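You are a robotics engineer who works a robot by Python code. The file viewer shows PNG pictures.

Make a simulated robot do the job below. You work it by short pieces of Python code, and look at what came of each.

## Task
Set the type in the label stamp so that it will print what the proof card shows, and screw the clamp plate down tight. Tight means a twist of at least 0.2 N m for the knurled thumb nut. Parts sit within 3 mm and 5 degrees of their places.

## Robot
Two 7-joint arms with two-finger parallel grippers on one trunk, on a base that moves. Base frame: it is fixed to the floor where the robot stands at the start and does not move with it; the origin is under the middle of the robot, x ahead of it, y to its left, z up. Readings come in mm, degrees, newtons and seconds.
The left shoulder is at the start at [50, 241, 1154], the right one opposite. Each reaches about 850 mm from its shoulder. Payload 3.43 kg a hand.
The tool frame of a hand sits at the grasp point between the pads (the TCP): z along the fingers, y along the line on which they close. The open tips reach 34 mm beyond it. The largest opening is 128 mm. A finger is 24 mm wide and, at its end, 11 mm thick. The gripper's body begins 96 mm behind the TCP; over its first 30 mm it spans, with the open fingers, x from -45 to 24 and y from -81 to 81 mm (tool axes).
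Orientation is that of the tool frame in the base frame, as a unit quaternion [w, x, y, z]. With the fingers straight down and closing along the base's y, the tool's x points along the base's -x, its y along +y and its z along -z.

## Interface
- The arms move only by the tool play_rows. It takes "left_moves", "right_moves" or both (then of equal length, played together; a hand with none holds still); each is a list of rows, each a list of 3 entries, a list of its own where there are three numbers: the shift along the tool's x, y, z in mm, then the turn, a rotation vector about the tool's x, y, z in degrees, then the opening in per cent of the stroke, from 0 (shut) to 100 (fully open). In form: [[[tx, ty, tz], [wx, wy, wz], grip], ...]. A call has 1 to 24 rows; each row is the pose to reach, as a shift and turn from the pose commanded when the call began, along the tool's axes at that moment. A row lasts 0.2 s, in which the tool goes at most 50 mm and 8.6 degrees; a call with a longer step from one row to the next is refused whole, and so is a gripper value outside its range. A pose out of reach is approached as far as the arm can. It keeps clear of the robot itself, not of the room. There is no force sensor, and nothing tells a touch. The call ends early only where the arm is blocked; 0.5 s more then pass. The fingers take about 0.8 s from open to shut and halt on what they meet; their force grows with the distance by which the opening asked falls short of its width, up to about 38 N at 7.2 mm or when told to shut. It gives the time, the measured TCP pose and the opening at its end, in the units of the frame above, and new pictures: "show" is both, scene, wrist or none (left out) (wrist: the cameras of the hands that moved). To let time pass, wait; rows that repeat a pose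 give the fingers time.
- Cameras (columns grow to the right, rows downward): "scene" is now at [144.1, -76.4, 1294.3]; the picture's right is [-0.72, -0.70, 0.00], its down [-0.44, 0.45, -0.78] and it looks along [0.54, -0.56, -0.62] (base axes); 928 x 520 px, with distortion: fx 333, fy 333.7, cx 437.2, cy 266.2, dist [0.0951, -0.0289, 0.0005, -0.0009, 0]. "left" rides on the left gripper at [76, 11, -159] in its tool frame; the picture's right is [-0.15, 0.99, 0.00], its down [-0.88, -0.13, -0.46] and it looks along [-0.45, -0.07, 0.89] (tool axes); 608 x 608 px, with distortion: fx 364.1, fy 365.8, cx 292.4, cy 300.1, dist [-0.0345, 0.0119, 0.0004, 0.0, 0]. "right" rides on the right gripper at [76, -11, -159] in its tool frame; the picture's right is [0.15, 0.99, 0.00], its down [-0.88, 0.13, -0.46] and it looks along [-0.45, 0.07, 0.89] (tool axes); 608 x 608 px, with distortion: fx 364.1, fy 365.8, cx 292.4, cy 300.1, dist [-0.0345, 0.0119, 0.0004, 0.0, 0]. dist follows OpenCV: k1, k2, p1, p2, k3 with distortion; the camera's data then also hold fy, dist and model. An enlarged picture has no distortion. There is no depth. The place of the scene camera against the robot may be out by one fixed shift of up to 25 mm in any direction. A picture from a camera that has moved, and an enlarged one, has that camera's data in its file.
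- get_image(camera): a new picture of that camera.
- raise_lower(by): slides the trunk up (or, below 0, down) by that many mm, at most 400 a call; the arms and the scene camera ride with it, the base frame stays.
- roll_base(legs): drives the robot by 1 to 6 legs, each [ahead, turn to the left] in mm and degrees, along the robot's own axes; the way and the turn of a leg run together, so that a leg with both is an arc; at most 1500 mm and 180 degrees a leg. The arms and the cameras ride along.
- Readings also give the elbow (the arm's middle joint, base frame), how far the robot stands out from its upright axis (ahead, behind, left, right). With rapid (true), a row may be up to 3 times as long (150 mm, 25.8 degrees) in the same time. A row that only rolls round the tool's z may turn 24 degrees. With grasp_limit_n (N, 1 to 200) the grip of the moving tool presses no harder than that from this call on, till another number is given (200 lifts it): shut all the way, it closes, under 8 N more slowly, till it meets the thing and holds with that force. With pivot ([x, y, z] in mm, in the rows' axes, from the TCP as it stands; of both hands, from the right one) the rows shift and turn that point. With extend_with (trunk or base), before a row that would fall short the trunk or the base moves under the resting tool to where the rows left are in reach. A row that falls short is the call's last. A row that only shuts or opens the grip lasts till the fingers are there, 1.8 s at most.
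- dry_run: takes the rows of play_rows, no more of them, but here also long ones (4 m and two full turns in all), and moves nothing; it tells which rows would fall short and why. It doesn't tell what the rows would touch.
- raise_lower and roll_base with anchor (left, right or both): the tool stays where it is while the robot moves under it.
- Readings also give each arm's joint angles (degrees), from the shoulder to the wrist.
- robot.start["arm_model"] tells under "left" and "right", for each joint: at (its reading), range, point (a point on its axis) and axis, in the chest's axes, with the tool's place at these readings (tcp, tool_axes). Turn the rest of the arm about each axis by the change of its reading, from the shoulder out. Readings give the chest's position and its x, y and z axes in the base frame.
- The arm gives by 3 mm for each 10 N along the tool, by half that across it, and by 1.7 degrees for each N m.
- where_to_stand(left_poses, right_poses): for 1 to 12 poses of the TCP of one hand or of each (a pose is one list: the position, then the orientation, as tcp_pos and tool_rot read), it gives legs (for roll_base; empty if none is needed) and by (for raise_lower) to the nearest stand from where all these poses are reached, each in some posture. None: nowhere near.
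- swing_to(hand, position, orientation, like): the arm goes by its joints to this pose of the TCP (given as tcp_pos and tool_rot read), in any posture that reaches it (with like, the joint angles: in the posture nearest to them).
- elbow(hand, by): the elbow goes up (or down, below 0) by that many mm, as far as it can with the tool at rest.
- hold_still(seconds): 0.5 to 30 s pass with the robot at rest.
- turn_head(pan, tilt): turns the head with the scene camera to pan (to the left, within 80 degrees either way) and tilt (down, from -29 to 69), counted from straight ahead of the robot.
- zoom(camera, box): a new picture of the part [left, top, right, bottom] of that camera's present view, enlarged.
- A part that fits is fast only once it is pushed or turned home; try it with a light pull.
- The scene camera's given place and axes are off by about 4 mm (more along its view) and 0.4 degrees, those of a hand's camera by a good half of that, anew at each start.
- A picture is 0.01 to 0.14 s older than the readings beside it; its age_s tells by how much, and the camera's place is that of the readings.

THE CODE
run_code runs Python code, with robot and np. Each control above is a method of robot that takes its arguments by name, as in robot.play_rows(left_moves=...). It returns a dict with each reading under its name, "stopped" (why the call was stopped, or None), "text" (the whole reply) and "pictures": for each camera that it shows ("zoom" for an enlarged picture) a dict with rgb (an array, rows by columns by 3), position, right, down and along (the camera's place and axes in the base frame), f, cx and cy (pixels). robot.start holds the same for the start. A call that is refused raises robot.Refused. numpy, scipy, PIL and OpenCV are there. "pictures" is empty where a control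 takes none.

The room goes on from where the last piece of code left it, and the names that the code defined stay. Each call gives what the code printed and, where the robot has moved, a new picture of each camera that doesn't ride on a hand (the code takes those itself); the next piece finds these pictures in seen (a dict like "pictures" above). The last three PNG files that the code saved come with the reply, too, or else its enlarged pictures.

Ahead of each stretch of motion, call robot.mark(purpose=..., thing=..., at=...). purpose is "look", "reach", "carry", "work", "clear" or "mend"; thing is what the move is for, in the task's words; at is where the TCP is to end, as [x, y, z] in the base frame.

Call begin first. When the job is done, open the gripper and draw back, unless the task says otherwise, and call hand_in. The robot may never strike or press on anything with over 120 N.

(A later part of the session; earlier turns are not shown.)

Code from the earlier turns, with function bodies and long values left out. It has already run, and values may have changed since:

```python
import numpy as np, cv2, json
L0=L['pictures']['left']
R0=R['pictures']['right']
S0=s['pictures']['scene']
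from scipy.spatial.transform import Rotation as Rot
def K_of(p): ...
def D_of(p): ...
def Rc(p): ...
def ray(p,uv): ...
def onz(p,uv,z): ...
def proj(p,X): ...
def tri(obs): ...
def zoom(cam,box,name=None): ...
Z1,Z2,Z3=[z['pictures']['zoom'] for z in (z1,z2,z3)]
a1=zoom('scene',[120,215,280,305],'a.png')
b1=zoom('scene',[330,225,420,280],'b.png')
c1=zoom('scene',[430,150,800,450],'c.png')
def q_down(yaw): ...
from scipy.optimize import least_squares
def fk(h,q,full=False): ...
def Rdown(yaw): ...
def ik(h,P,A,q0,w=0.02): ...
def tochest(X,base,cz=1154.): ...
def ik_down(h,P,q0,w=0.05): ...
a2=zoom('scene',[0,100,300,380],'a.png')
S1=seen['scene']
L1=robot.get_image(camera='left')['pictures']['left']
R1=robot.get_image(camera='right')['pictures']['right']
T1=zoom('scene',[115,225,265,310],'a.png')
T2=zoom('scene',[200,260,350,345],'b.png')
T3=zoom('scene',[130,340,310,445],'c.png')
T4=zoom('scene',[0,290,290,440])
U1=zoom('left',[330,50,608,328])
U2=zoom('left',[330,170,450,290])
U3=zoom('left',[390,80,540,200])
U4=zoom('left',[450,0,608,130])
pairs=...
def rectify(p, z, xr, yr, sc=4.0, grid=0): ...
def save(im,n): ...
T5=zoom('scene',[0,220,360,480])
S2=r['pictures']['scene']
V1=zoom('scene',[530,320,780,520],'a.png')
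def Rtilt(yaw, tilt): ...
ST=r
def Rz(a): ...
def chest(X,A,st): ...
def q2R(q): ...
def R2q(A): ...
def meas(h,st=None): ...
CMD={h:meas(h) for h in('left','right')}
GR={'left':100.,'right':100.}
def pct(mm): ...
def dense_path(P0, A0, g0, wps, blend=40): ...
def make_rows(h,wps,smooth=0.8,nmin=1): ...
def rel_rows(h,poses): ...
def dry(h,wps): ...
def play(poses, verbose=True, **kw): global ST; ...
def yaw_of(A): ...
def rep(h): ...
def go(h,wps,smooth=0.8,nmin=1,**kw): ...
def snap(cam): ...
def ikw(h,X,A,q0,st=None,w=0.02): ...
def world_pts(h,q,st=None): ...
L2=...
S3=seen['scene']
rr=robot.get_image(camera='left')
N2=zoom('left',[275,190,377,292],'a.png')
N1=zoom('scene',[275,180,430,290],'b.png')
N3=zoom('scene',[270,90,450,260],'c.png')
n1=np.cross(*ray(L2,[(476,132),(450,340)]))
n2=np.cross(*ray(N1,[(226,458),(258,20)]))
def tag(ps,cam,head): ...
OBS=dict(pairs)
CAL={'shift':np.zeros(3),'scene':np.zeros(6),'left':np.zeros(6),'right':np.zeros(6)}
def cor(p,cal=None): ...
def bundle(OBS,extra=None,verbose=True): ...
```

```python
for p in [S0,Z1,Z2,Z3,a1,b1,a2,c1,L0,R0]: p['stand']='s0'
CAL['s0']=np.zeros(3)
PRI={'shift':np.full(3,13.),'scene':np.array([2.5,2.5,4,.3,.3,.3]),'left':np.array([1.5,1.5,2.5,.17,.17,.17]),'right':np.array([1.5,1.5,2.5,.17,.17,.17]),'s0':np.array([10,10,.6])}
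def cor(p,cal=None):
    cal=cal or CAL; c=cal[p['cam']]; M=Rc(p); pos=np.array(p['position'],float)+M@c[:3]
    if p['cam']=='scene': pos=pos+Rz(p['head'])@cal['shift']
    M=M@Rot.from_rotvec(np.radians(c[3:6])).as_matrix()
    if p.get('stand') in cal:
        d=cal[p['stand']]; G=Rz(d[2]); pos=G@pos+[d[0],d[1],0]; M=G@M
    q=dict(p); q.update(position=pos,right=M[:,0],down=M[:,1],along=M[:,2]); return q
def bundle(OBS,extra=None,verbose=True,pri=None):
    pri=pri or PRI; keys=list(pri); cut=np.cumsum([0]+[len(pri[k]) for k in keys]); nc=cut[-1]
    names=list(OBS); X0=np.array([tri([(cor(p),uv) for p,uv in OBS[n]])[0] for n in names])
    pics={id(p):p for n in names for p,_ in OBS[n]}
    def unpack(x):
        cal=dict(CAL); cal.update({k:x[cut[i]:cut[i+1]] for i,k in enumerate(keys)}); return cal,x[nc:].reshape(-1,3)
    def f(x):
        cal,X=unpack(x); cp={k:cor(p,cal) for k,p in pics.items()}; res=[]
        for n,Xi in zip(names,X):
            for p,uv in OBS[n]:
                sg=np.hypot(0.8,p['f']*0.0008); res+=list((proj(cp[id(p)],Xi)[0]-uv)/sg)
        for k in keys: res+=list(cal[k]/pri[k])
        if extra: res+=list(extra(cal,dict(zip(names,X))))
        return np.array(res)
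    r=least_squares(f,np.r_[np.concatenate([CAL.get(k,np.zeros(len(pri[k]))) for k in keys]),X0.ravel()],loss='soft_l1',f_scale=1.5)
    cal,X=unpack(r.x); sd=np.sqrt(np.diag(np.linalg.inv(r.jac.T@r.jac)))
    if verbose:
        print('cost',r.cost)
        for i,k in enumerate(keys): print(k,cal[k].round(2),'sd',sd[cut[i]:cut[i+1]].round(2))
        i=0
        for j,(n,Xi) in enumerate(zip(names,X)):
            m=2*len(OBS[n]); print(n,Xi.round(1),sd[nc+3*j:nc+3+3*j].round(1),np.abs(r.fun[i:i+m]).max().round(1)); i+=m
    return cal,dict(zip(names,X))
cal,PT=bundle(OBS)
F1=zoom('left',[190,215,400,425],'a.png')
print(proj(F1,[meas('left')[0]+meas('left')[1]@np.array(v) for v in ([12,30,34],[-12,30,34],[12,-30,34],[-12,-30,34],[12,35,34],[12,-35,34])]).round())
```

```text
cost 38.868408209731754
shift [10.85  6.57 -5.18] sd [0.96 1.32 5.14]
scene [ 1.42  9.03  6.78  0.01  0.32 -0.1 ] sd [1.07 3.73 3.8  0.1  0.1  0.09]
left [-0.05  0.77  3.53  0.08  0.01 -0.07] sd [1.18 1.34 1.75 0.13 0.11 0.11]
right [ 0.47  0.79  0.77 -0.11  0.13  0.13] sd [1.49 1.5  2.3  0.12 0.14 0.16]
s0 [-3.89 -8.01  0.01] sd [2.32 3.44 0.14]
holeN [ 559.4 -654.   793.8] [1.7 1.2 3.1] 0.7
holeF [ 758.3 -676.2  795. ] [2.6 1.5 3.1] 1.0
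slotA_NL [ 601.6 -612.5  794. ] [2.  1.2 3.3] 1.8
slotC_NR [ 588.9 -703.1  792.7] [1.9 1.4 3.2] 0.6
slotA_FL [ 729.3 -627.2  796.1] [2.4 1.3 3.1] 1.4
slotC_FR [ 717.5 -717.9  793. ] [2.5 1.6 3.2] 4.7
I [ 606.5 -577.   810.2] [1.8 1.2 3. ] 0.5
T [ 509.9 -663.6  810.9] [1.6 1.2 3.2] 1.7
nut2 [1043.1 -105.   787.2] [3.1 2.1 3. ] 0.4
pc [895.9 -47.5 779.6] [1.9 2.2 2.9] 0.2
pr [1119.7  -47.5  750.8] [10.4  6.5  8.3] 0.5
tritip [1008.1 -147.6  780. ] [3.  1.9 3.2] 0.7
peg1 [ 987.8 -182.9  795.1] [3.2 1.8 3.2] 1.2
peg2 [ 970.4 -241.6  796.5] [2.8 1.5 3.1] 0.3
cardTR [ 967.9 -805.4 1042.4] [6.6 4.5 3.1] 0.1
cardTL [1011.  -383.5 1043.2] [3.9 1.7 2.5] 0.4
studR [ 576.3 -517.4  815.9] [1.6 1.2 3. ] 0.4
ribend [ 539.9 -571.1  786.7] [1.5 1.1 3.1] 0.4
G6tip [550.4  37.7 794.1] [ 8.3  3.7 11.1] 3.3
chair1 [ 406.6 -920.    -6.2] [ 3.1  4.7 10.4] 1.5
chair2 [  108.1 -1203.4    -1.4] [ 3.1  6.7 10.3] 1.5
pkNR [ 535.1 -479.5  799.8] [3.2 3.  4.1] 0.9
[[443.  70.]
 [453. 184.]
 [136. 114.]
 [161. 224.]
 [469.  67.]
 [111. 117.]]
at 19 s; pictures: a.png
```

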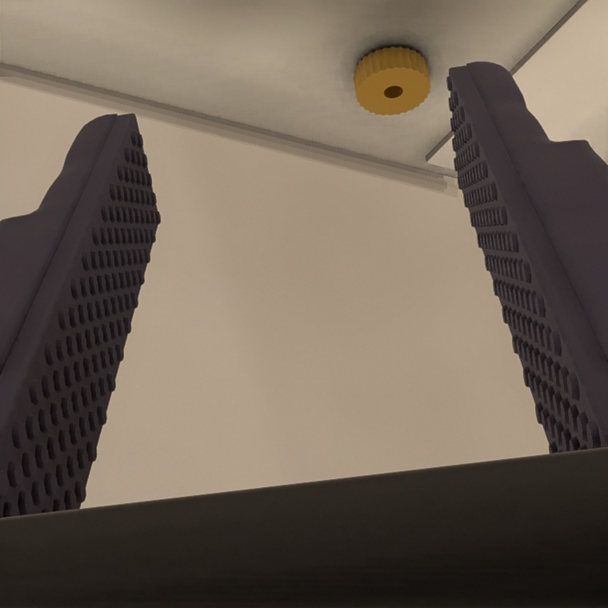

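```python
CAL.update(cal)
print(onz(cor(N2),[(303,336)],787),onz(cor(L2),[(0,190),(200,238),(330,272)],776).round())
nb=np.array([np.cos(np.radians(-6.2)),np.sin(np.radians(-6.2)),0]); tb=np.array([-nb[1],nb[0],0])
Wp=onz(cor(L2),[(330,272)],776)[0]; Pc=np.array([896,-47.5,778]); up=np.array([0.44*nb[0],0.44*nb[1],0.9]); pn=np.cross(tb,up)
def clear(P,A):
    g=np.array([[x,y,-z] for x in np.linspace(-45,24,4) for y in np.linspace(-84,84,9) for z in (96,126,165)]+[[x,y,z] for x in(-12,12) for y in(-36,36) for z in(34,0,-50)]+[[55*np.cos(k),55*np.sin(k),-z] for k in np.arange(0,6.28,.5) for z in (200,240,280)])
    X=P+g@A.T
    dw=((Wp-X)@nb).min(); d=X-Pc
    dp=np.hypot(np.maximum(-(d@tb),0),d@pn); dp=dp[(d@up<300)].min()
    return round(dw),round(dp)
nut=np.array([1043,-105,776.5])
for t in (15,20,25,30,35,40):
    row=[]
    for ph in (0,10,20,30,40,50,60):
        A=Rtilt(ph,t); P=nut-A@[12,0,34]-3*Rz(ph)[:,0]; q,e=ikw('left',P,A,ST['left_joint angles'])
        row.append((ph,clear(P,A),round(e),round(q[3])))
    print(t,row)
```

```text
[[1043.25048592 -104.92350002  787.        ]] [[1063. -388.  776.]
 [1078. -225.  776.]
 [1096.  -73.  776.]]
15 [(0, (22, 3), 22, 50), (10, (8, 2), 4, 40), (20, (-4, 2), 0, 38), (30, (-15, 1), 0, 37), (40, (-24, 4), 0, 35), (50, (-31, 5), 0, 31), (60, (-35, 2), 0, 24)]
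20 [(0, (26, 4), 14, 55), (10, (20, 1), 0, 49), (20, (7, 1), 0, 50), (30, (-5, 1), 0, 50), (40, (-15, 4), 0, 47), (50, (-24, 2), 0, 43), (60, (-30, 9), 0, 38)]
25 [(0, (27, 3), 6, 59), (10, (21, 1), 0, 59), (20, (17, 1), 0, 59), (30, (5, 5), 0, 59), (40, (-7, 3), 0, 56), (50, (-17, 9), 0, 52), (60, (-25, 14), 0, 46)]
30 [(0, (28, 0), 0, 63), (10, (22, 2), 0, 66), (20, (18, 4), 0, 67), (30, (14, 5), 0, 66), (40, (2, 10), 0, 63), (50, (-10, 11), 0, 59), (60, (-20, 24), 0, 52)]
35 [(0, (29, 3), 0, 69), (10, (23, 2), 0, 72), (20, (19, 1), 0, 73), (30, (15, 3), 0, 72), (40, (10, 6), 0, 69), (50, (-3, 20), 0, 64), (60, (-15, 36), 0, 57)]
40 [(0, (30, 3), 0, 73), (10, (25, 2), 0, 76), (20, (20, 2), 0, 78), (30, (16, 2), 0, 77), (40, (13, 15), 0, 73), (50, (4, 31), 0, 68), (60, (-10, 47), 0, 60)]
at 19 s; pictures: none, as the robot has not moved
```

```python
P,A=meas('left'); im=N3['rgb'].copy()
for x in (-45,24):
    for y in (-81,81):
        for z in (96,126,165):
            u=proj(cor(N3),P+A@[x,y,-z])[0]; cv2.circle(im,tuple(int(v) for v in u),3,(255,0,0) if x>0 else (0,0,255),-1)
for y in (-30,30):
    u=proj(cor(N3),P+A@[12,y,34])[0]; cv2.circle(im,tuple(int(v) for v in u),3,(0,255,0),-1)
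for z in (778,900,1040):
    u=proj(cor(N3),Pc+up*(z-778)/.9)[0]; cv2.circle(im,tuple(int(v) for v in u),3,(255,255,0),-1)
save(im,'a.png')
def clear(P,A):
    g=np.array([[x,y,-z] for x in np.linspace(-45,24,8) for y in np.linspace(-84,84,29) for z in np.linspace(96,165,8)]+[[55*np.cos(k),55*np.sin(k),-z] for k in np.arange(0,6.28,.3) for z in (200,240,280)])
    f=np.array([[x,y,z] for x in(-12,12) for y,z in((-31,34),(31,34),(-37,0),(37,0))])
    X=P+g@A.T; F=P+f@A.T
    d=X-Pc; dp=np.hypot(np.maximum(-(d@tb),0),d@pn); dp=dp[(d@up<300)].min()
    return round(((Wp-X)@nb).min()),round(dp),round(((Wp-F)@nb).min()),round((-(F-Pc)@tb).min())
for t in (35,40,45,50):
    row=[]
    for ph in (35,40,45,50):
        A=Rtilt(ph,t); P=nut-A@[12,0,34]-1*Rz(ph)[:,0]
        row.append((ph,clear(P,A)))
    print(t,row)
```

```text
35 [(35, (16, 1, 15, 6)), (40, (9, 6, 14, 6)), (45, (2, 11, 14, 7)), (50, (-4, 19, 13, 9))]
40 [(35, (25, 5, 16, 7)), (40, (17, 13, 15, 7)), (45, (10, 21, 14, 8)), (50, (2, 29, 14, 10))]
45 [(35, (34, 14, 17, 7)), (40, (25, 23, 16, 8)), (45, (17, 31, 15, 9)), (50, (9, 39, 15, 11))]
50 [(35, (42, 23, 18, 8)), (40, (33, 32, 17, 9)), (45, (24, 41, 16, 11)), (50, (15, 49, 16, 12))]
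at 19 s; pictures: a.png
```

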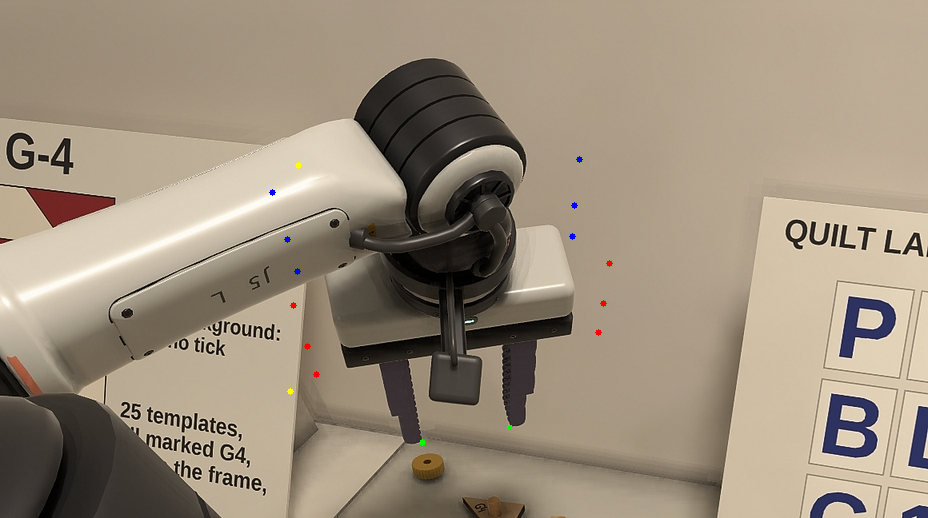

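```python
An=Rtilt(40,35); Pg=nut-An@[12,0,34]-2*Rz(40)[:,0]; print(Pg)
Ppre=Pg-40*An[:,2]+[0,0,8]
wps=[(Ppre,An,41)]
r=dry('left',wps+[(Pg,An,41)])
if 'fall short' not in r['text']:
    robot.mark(purpose='reach',thing='far thumb nut',at=[float(v) for v in Pg])
    go('left',wps,smooth=1.5)
    L3=snap('left'); tag([L3],'left',0); save(L3['rgb'],'a.png')
    uv=proj(cor(L3),[[1043,-105,787]])[0]; N4=zoom('left',[uv[0]-70,uv[1]-70,uv[0]+70,uv[1]+70],'b.png'); tag([N4],'left',0)
    N5=zoom('scene',[270,130,430,290],'c.png'); tag([N5],'scene',-62.4)
    print(proj(cor(N4),[[1043,-105,787]]))
```

```text
[1034.05890215 -112.50247191  811.23408674]
5 rows: every row is in reach
left t 20.1 P [1015.8 -127.7  853.3] dP [-0.7 -0.5  1.3] dR [ 0.13 -0.16  0.25] yaw 40.3 open 53.2 q [120.0, 119.8, -119.1, 79.9, -137.4, 72.8, -106.5] cz 1153.2
[[305.47691967 306.8543144 ]]
at 20 s; pictures: scene, a.png, b.png, c.png
```

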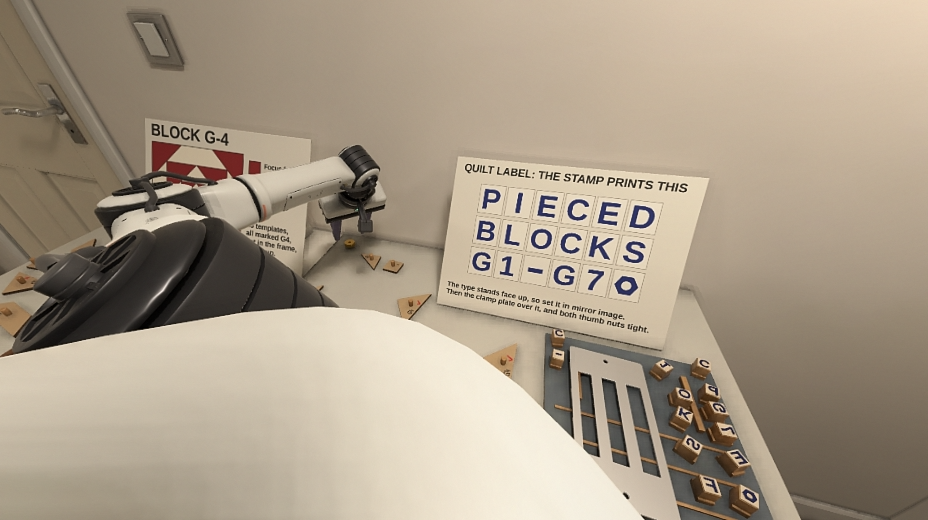

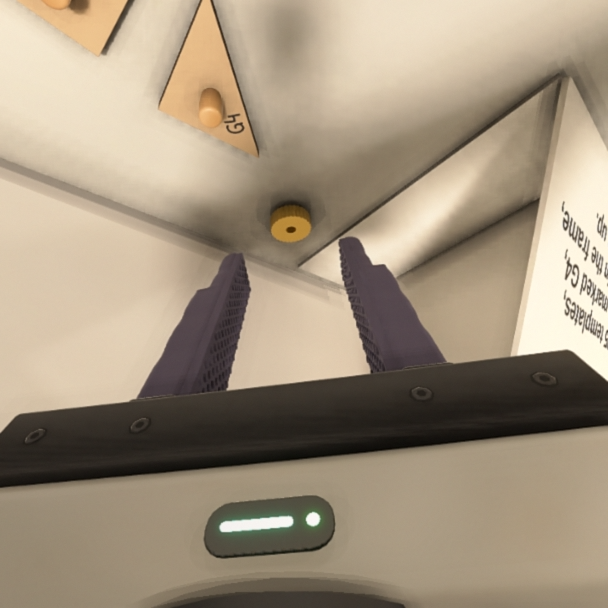

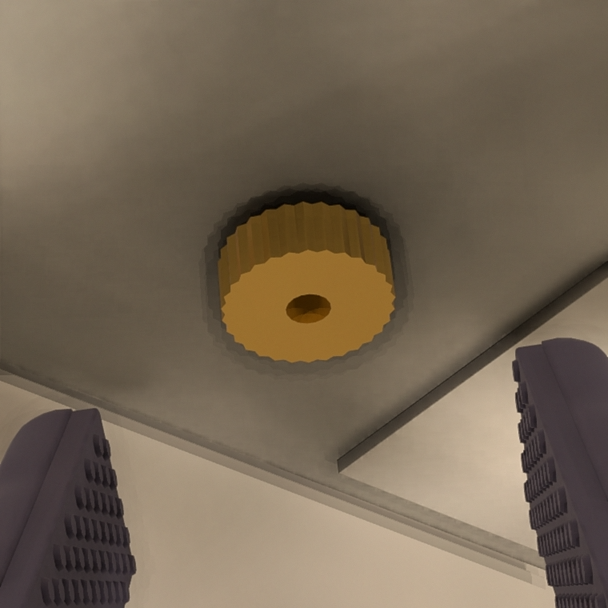

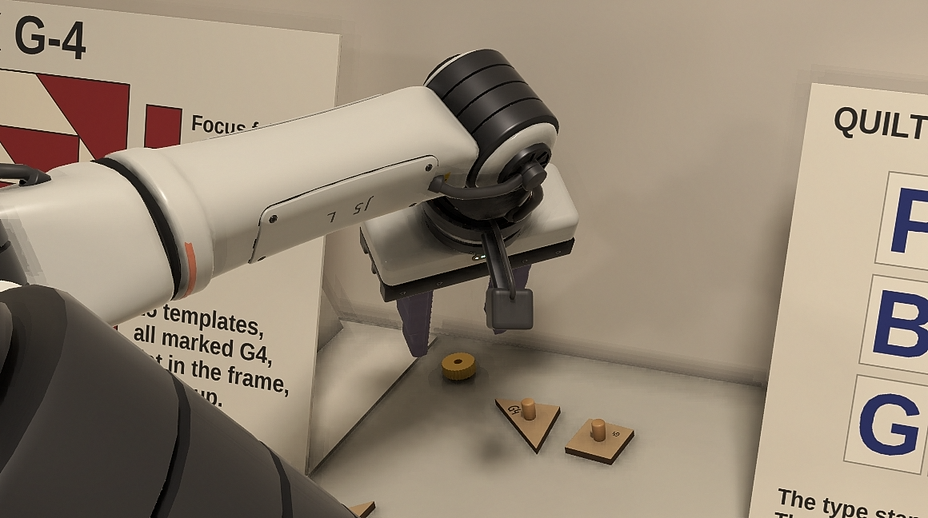

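```python
N6=zoom('left',[150,30,310,190],'a.png'); tag([N6],'left',0)
OBS['nut2'].append((N4,(308,308))); OBS['tritip'].append((L3,(258,157))); OBS['peg1'].append((L3,(211,116))); OBS['pc'].append((L3,(565,74)))
OBS['pr']=[(N2,(371,472)),(N4,(339,471)),(N1,(409,263))]
OBS['slotC_FR']=OBS['slotC_FR'][:1]+OBS['slotC_FR'][2:]
cal,PT=bundle(OBS); CAL.update(cal)
c=PT['nut2']; cp=cor(N4)
E=onz(cp,[(305,252),(220,305),(395,305),(308,361)],c[2]); print(np.linalg.norm(E-c,axis=1))
for uv in [(305,203),(305,192)]:
    d=ray(cp,[uv])[0]; o=cp['position']; k=((E[0]-o)[:2]@d[:2])/(d[:2]@d[:2]); print(o+k*d)
```

```text
cost 43.79353598473395
shift [11.11  6.74 -4.83] sd [0.89 1.3  5.06]
scene [ 1.27  9.09  6.44  0.02  0.31 -0.12] sd [1.06 3.66 3.75 0.1  0.1  0.08]
left [-0.25  0.6   2.8   0.02  0.09 -0.13] sd [1.17 1.28 1.45 0.1  0.11 0.12]
right [ 0.45  0.98  0.53 -0.15  0.13  0.13] sd [1.48 1.54 2.27 0.12 0.14 0.16]
s0 [-3.95 -9.17  0.02] sd [2.16 3.   0.14]
holeN [ 559.2 -653.6  795.3] [1.5 1.1 2.4] 0.8
holeF [ 757.7 -675.6  796.7] [2.3 1.4 2.5] 1.0
slotA_NL [ 601.3 -612.2  795.6] [1.8 1.1 2.7] 1.7
slotC_NR [ 588.7 -702.6  794.3] [1.7 1.3 2.5] 0.5
slotA_FL [ 728.7 -626.8  797.8] [2.1 1.3 2.4] 0.9
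slotC_FR [ 718.2 -718.5  793.1] [2.3 1.6 2.6] 0.7
I [ 606.1 -576.7  811.8] [1.6 1.1 2.3] 0.3
T [ 509.8 -663.3  812.3] [1.5 1.1 2.6] 1.8
nut2 [1041.7 -105.5  788.4] [1.7 1.6 2. ] 0.9
pc [896.2 -46.9 779.2] [0.9 1.3 1.8] 0.8
pr [1094.5  -62.4  772.4] [5.8 4.4 5. ] 3.2
tritip [1006.9 -148.1  781.3] [1.8 1.5 2.2] 0.5
peg1 [ 986.7 -182.7  796.6] [1.7 1.4 2.2] 2.0
peg2 [ 969.3 -241.8  797.8] [2.1 1.4 2.3] 0.3
cardTR [ 967.4 -804.8 1043.4] [6.3 4.4 2.8] 0.1
cardTL [1010.2 -383.5 1044.2] [3.1 1.6 2. ] 0.4
studR [ 575.9 -517.3  817.4] [1.5 1.1 2.2] 0.4
ribend [ 539.7 -570.9  788.3] [1.4 1.1 2.4] 0.4
G6tip [550.7  37.2 794.3] [ 8.2  3.3 10.9] 3.2
chair1 [ 407.4 -920.7   -5.6] [3.  4.4 9.7] 1.5
chair2 [ 1.0890e+02 -1.2042e+03 -6.0000e-01] [3.  6.1 9.6] 1.9
pkNR [ 536.2 -480.8  799.6] [3.3 2.8 4. ] 1.0
[12.60665546 13.21585262 13.1133129  12.81806467]
[1030.9031773  -112.1281075   779.29317263]
[1030.80313953 -111.99761269  777.20078797]
at 20 s; pictures: a.png
```

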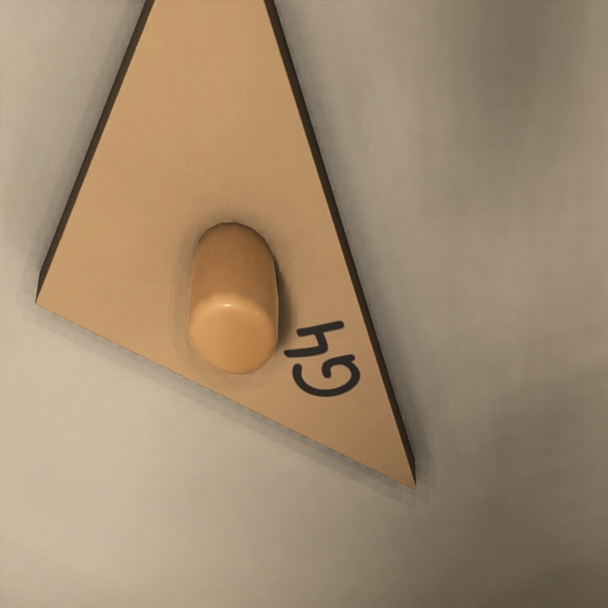

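```python
nut=np.array([1041.7,-105.5,778.3]); Pg=nut-An@[12,0,34]-2*Rz(40)[:,0]
off=meas('left')[0]-CMD['left'][0]
GR['left']=31.
go('left',[(Pg-0.6*off,An,31,12)],smooth=1.5)
print('err',(meas('left')[0]-Pg).round(1))
N7=zoom('left',[215,190,375,350],'a.png'); tag([N7],'left',0)
N8=zoom('scene',[310,200,400,260],'b.png')
```

```text
left t 21.6 P [1032.8 -111.7  814.8] dP [-0.4  1.   2.5] dR [ 0.13 -0.16  0.25] yaw 40.3 open 40.0 q [123.7, 117.0, -128.5, 70.0, -135.7, 64.0, -106.7] cz 1154.5
err [0.  1.3 1.8]
at 22 s; pictures: scene, a.png, b.png
```

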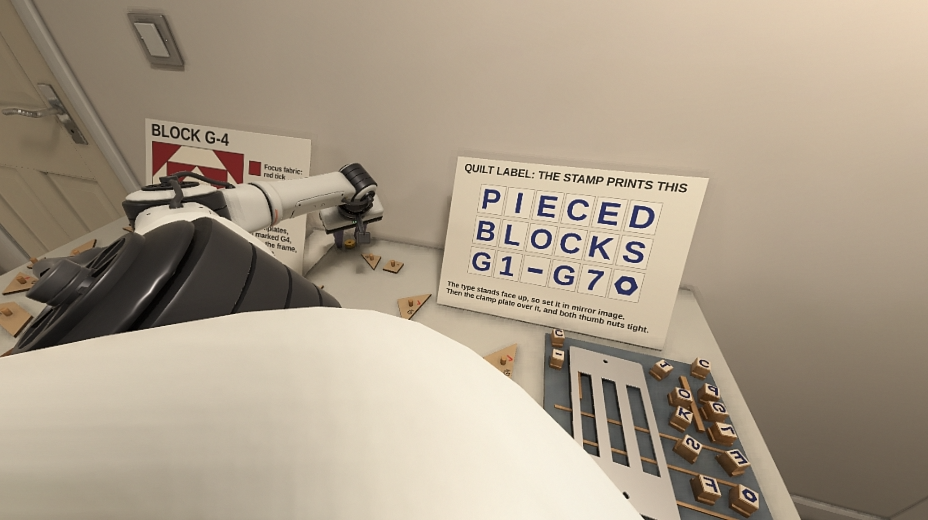

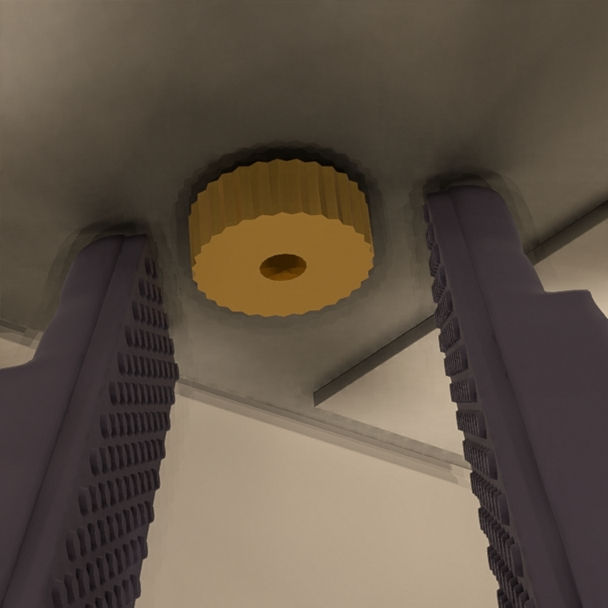

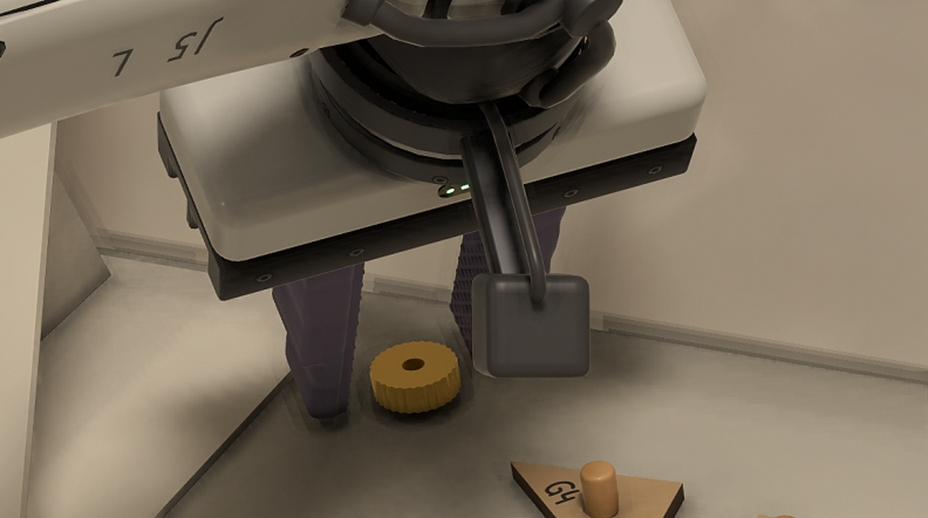

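```python
P0=CMD['left'][0]+[0.3,-0.6,-1.0]
play({'left':[(P0,An,31),(P0,An,0)]})
N7=zoom('left',[215,190,375,350],'a.png'); tag([N7],'left',0)
```

```text
left t 22.5 P [1032.2 -113.6  814.9] dP [-1.3 -0.3  3.6] dR [ 0.2  -0.25  0.14] yaw 40.1 open 24.4 q [123.8, 116.8, -128.8, 70.0, -135.7, 64.0, -106.4] cz 1154.4
at 23 s; pictures: scene, a.png
```

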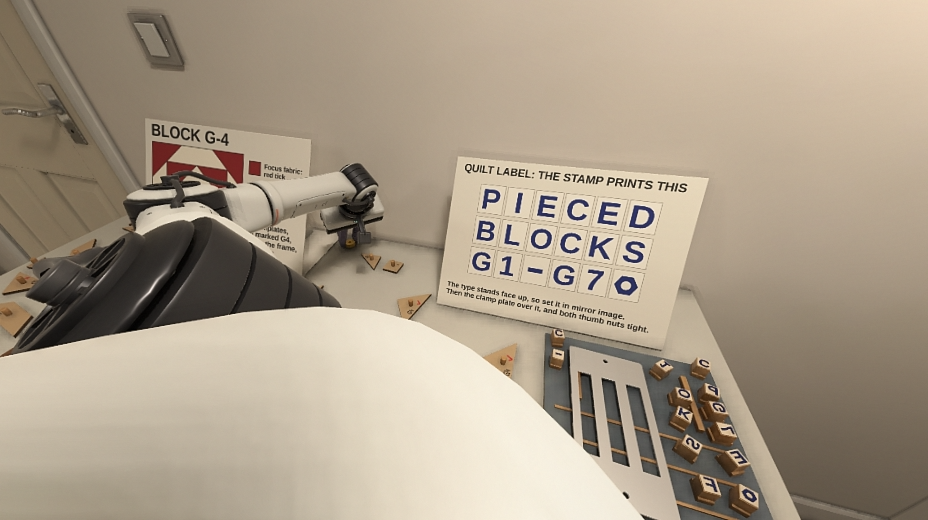

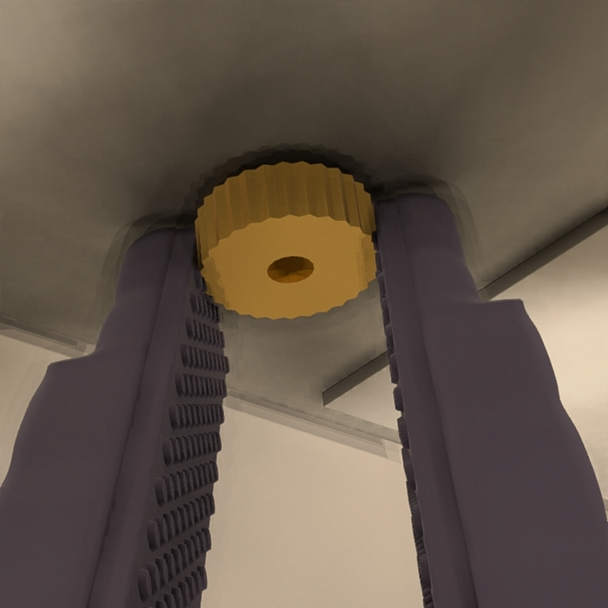

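```python
NUTL_grasp=(meas('left'),cor(N7))
P0=CMD['left'][0]
wps=[(P0-25*An[:,2]+[0,0,14],An,0,18),((930,-190,910),Rtilt(32,35),0),((770,-130,940),Rtilt(15,35),0)]
r=dry('left',wps)
if 'fall short' not in r['text']:
    robot.mark(purpose='carry',thing='far thumb nut',at=[770,-130,940])
    r=go('left',wps,smooth=1.2)
    N9=zoom('left',[215,190,375,350],'a.png'); tag([N9],'left',0)
```

```text
10 rows: left hand would fall short: row 8, 9, 10 (row 8: joint 2 at its end (1 is at the shoulder); short by 7.0 mm and 1.0 degrees; another posture of the arm reaches the last pose; with extend_with the robot looks for a place from which the rows are in reach)
at 23 s; pictures: scene
```

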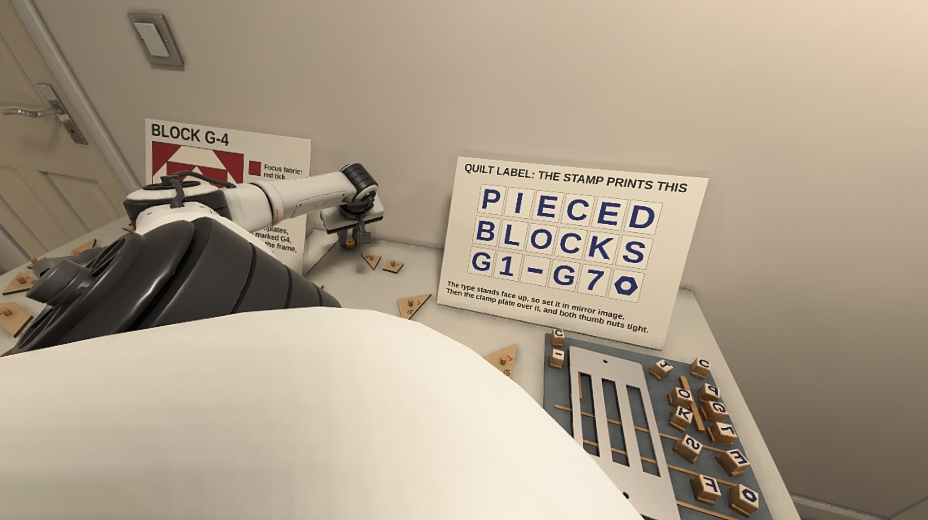

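```python
wps=[(P0-25*An[:,2]+[0,0,14],An,0,18),((890,-205,910),Rtilt(25,35),0)]
r=dry('left',wps)
if 'fall short' not in r['text']:
    robot.mark(purpose='carry',thing='far thumb nut',at=[890,-205,910])
    r=go('left',wps,smooth=1.2)
    N9=zoom('left',[215,190,375,350],'a.png'); tag([N9],'left',0)
    if not r['stopped'] and ST['left_opening']>20:
        robot.mark(purpose='reach',thing='type in the tray (turn the base to the bench)',at=[410,-790,1134])
        ST=robot.roll_base(legs=[[0,54]],anchor='left'); print(ST['text'])
```

```text
7 rows: every row is in reach
left t 24.4 P [ 888.5 -203.5  912. ] dP [-1.5  1.5  2. ] dR [0.07 0.08 0.1 ] yaw 25.1 open 24.4 q [110.8, 136.4, -105.7, 121.5, -136.8, 86.6, -107.1] cz 1153.3
time: 32.8
left_tcp_pos: [888.8, -201.6, 911.3]
left_tool_rot: [0.294, -0.208, 0.931, 0.065]
left_opening: 24.4
left_joint angles: [101.9, 33.6, -118.2, 82.1, -114.0, 66.6, -88.9]
left_elbow: [577.9, -48.5, 1201.0]
right_tcp_pos: [393.6, -796.1, 1132.3]
right_tool_rot: [0.0, 0.07, 0.998, -0.002]
right_opening: 128.2
right_joint angles: [29.7, 111.9, 8.0, 125.6, -50.1, 107.7, -142.4]
right_elbow: [141.2, -921.9, 1265.9]
trunk travel left (down, up): [-325.0, 76.0]
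robot x, y, heading: [206.3, -393.2, -8.1]
stands out: [684.0, 280.0, 472.0, 601.0]
chest position: [206.8, -397.3, 1153.3]
chest axes: [[0.9901, -0.1404, -0.0001], [0.1404, 0.9901, 0.0], [0.0001, 0.0, 1.0]]
head pan, tilt: [71.9, 37.9]
at 33 s; pictures: scene, a.png
```

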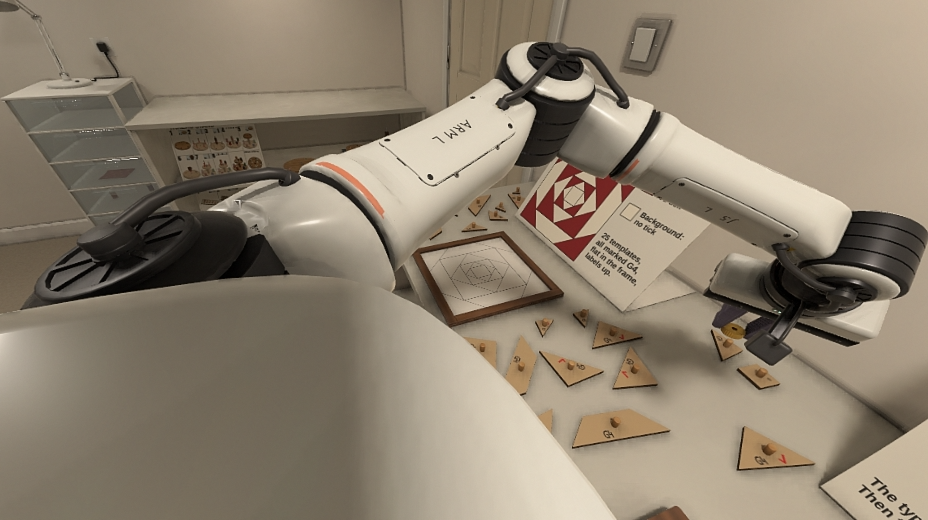

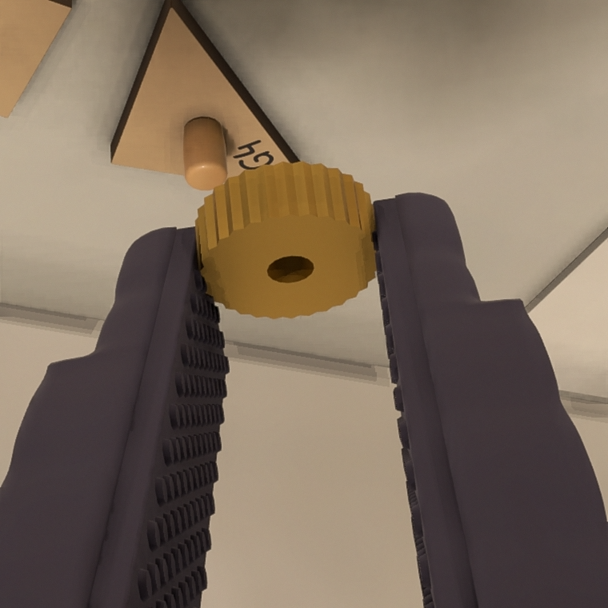

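```python
robot.mark(purpose='look',thing='label stamp and type',at=[394,-796,1132])
ST=robot.turn_head(pan=-16,tilt=52)
S4=ST['pictures']['scene']; HEAD=np.degrees(np.arctan2(ST['chest axes'][1][0],ST['chest axes'][0][0])); print(HEAD, ST['text'])
HEAD=-abs(HEAD)
CMD['right']=meas('right'); CMD['left']=meas('left')
def zs(X,half,name=None,cam='scene',ref=None):
    ref=ref or S4
    uv=proj(cor(ref),[X])[0]; hv=half*518/928 if cam=='scene' else half
    p=zoom(cam,[uv[0]-half,uv[1]-hv,uv[0]+half,uv[1]+hv],name); tag([p],cam,HEAD); return p
tag([S4],'scene',HEAD)
K1=zs([600,-420,805],110,'a.png'); K2=zs([640,-690,805],200,'b.png')
R2=snap('right'); tag([R2],'right',0); save(R2['rgb'],'c.png')
```

```text
8.070951862456894 time: 34.8
left_tcp_pos: [888.8, -201.6, 911.2]
left_tool_rot: [0.293, -0.208, 0.931, 0.065]
left_opening: 24.4
left_joint angles: [101.9, 33.5, -118.2, 82.0, -114.0, 66.6, -88.9]
left_elbow: [577.9, -48.5, 1201.0]
right_tcp_pos: [393.6, -796.0, 1132.4]
right_tool_rot: [0.0, 0.07, 0.998, -0.002]
right_opening: 128.2
right_joint angles: [29.7, 111.9, 8.0, 125.6, -50.0, 107.7, -142.4]
right_elbow: [139.8, -920.0, 1266.2]
trunk travel left (down, up): [-325.0, 76.0]
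robot x, y, heading: [206.3, -393.2, -8.1]
stands out: [684.0, 280.0, 471.0, 601.0]
chest position: [206.7, -397.2, 1153.3]
chest axes: [[0.9901, -0.1404, 0.0], [0.1404, 0.9901, 0.0], [0.0, 0.0, 1.0]]
head pan, tilt: [-16.0, 51.9]
at 35 s; pictures: scene, a.png, b.png, c.png
```

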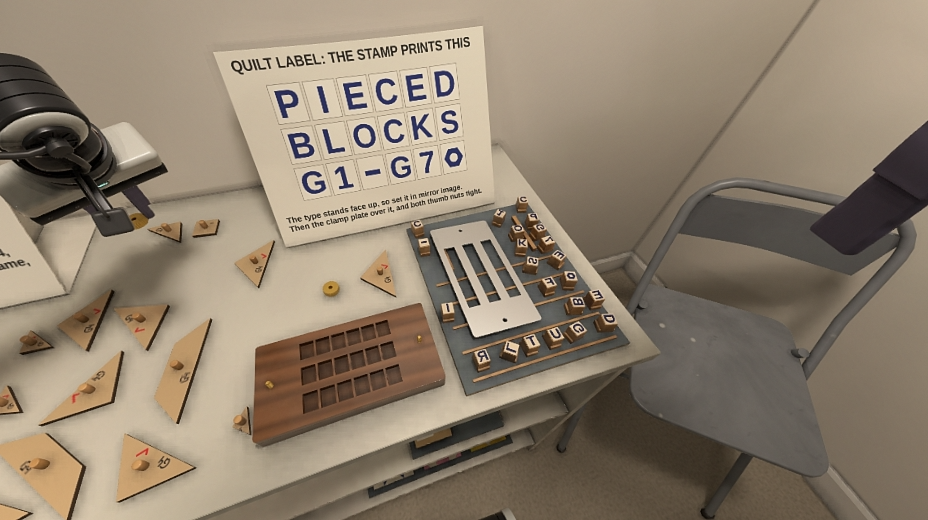

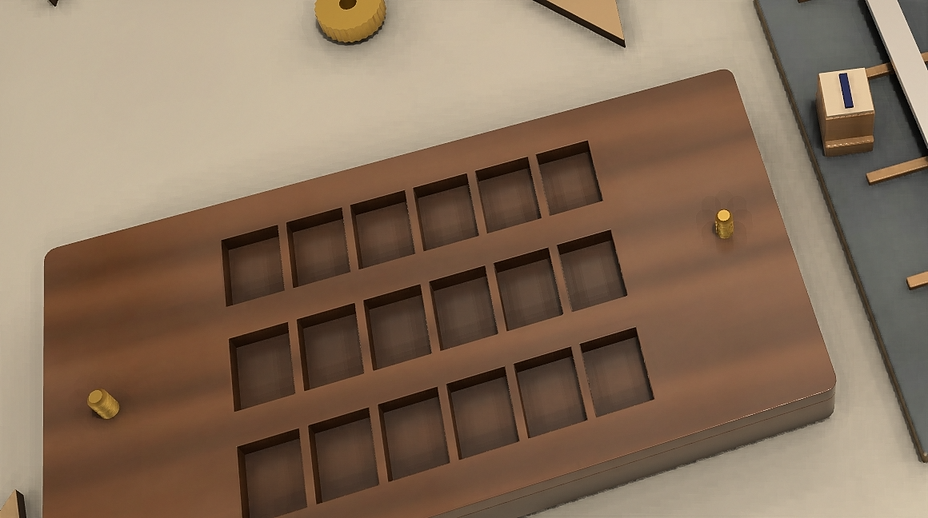

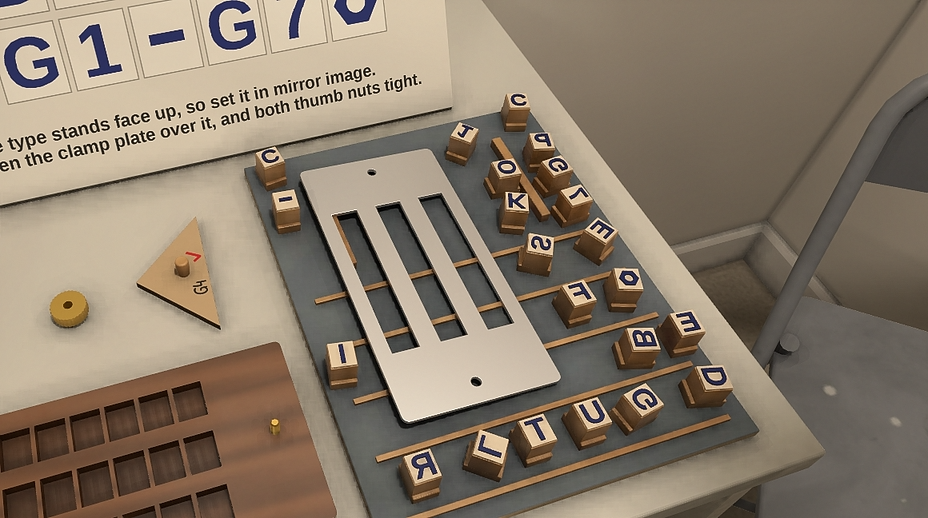

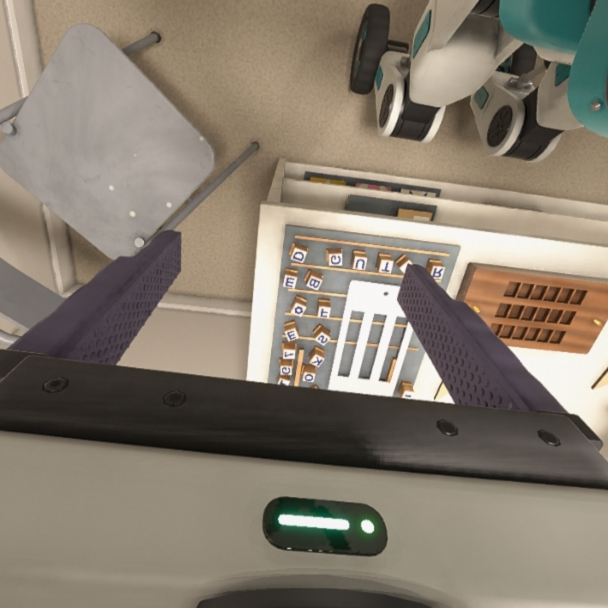

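```python
K1=zs([595,-420,805],125)
Q=[zs(X,77) for X in ([740,-780,810],[620,-770,810],[520,-760,810],[520,-630,810],[760,-610,810],[600,-590,810])]
RZ=[zs(X,51,cam='right',ref=R2) for X in ([690,-770,810],[560,-760,810],[510,-650,810])]+[zs([595,-425,805],70,cam='right',ref=R2)]
save(Q[0]['rgb'],'a.png'); save(RZ[1]['rgb'],'b.png'); save(RZ[3]['rgb'],'c.png')
```

```text
at 35 s; pictures: a.png, b.png, c.png
```

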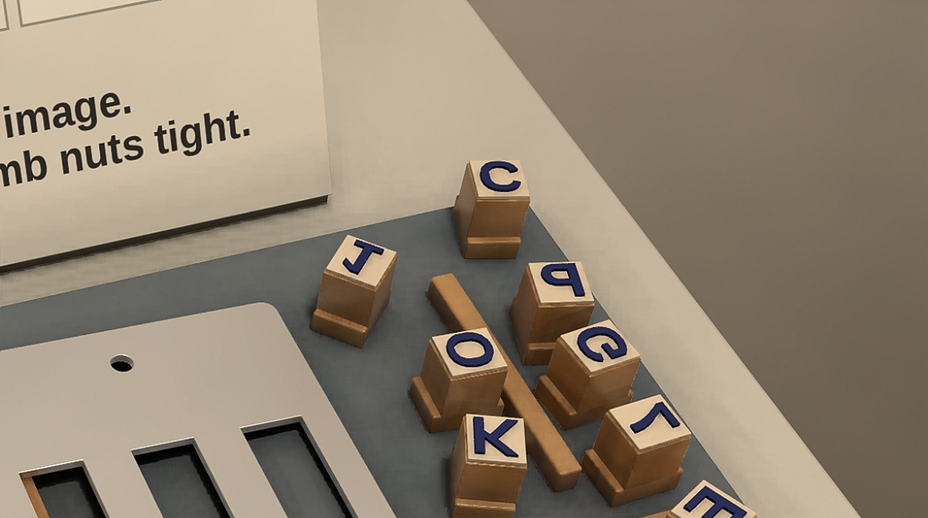

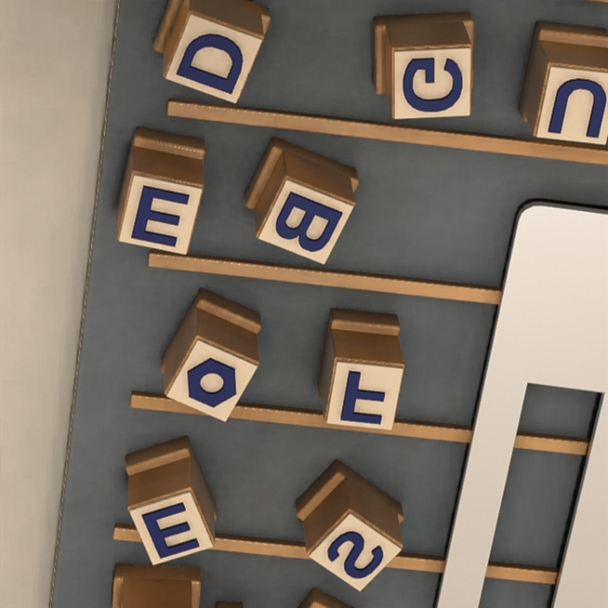

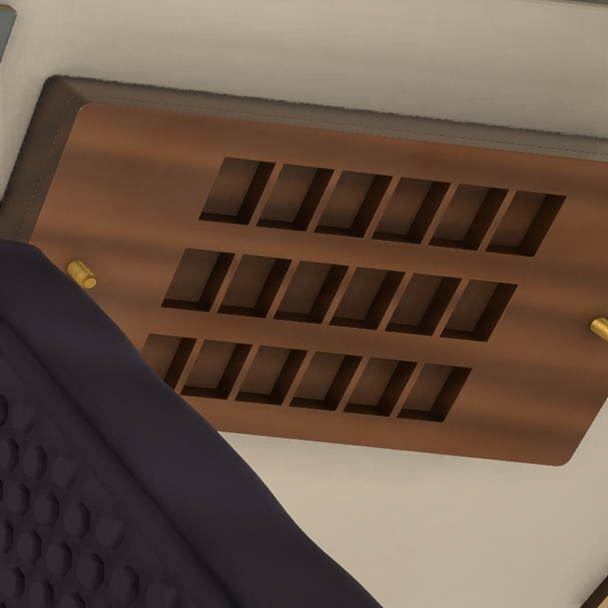

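```python
save(K1['rgb'],'a.png')
def mosaic(pics,z,xr,yr,sc):
    out=None
    for p in pics:
        q=cor(p); im=rectify(q,z,xr,yr,sc,0); m=rectify(dict(q,rgb=np.full_like(q['rgb'],255)),z,xr,yr,sc,0)[...,0]>250
        if out is None: out=im
        else: out[m]=im[m]
    return out
im=mosaic([K2]+Q,813,(480,810),(-840,-550),3.4); save(im,'b.png')
save(RZ[0]['rgb'],'c.png')
```

```text
at 35 s; pictures: a.png, b.png, c.png
```

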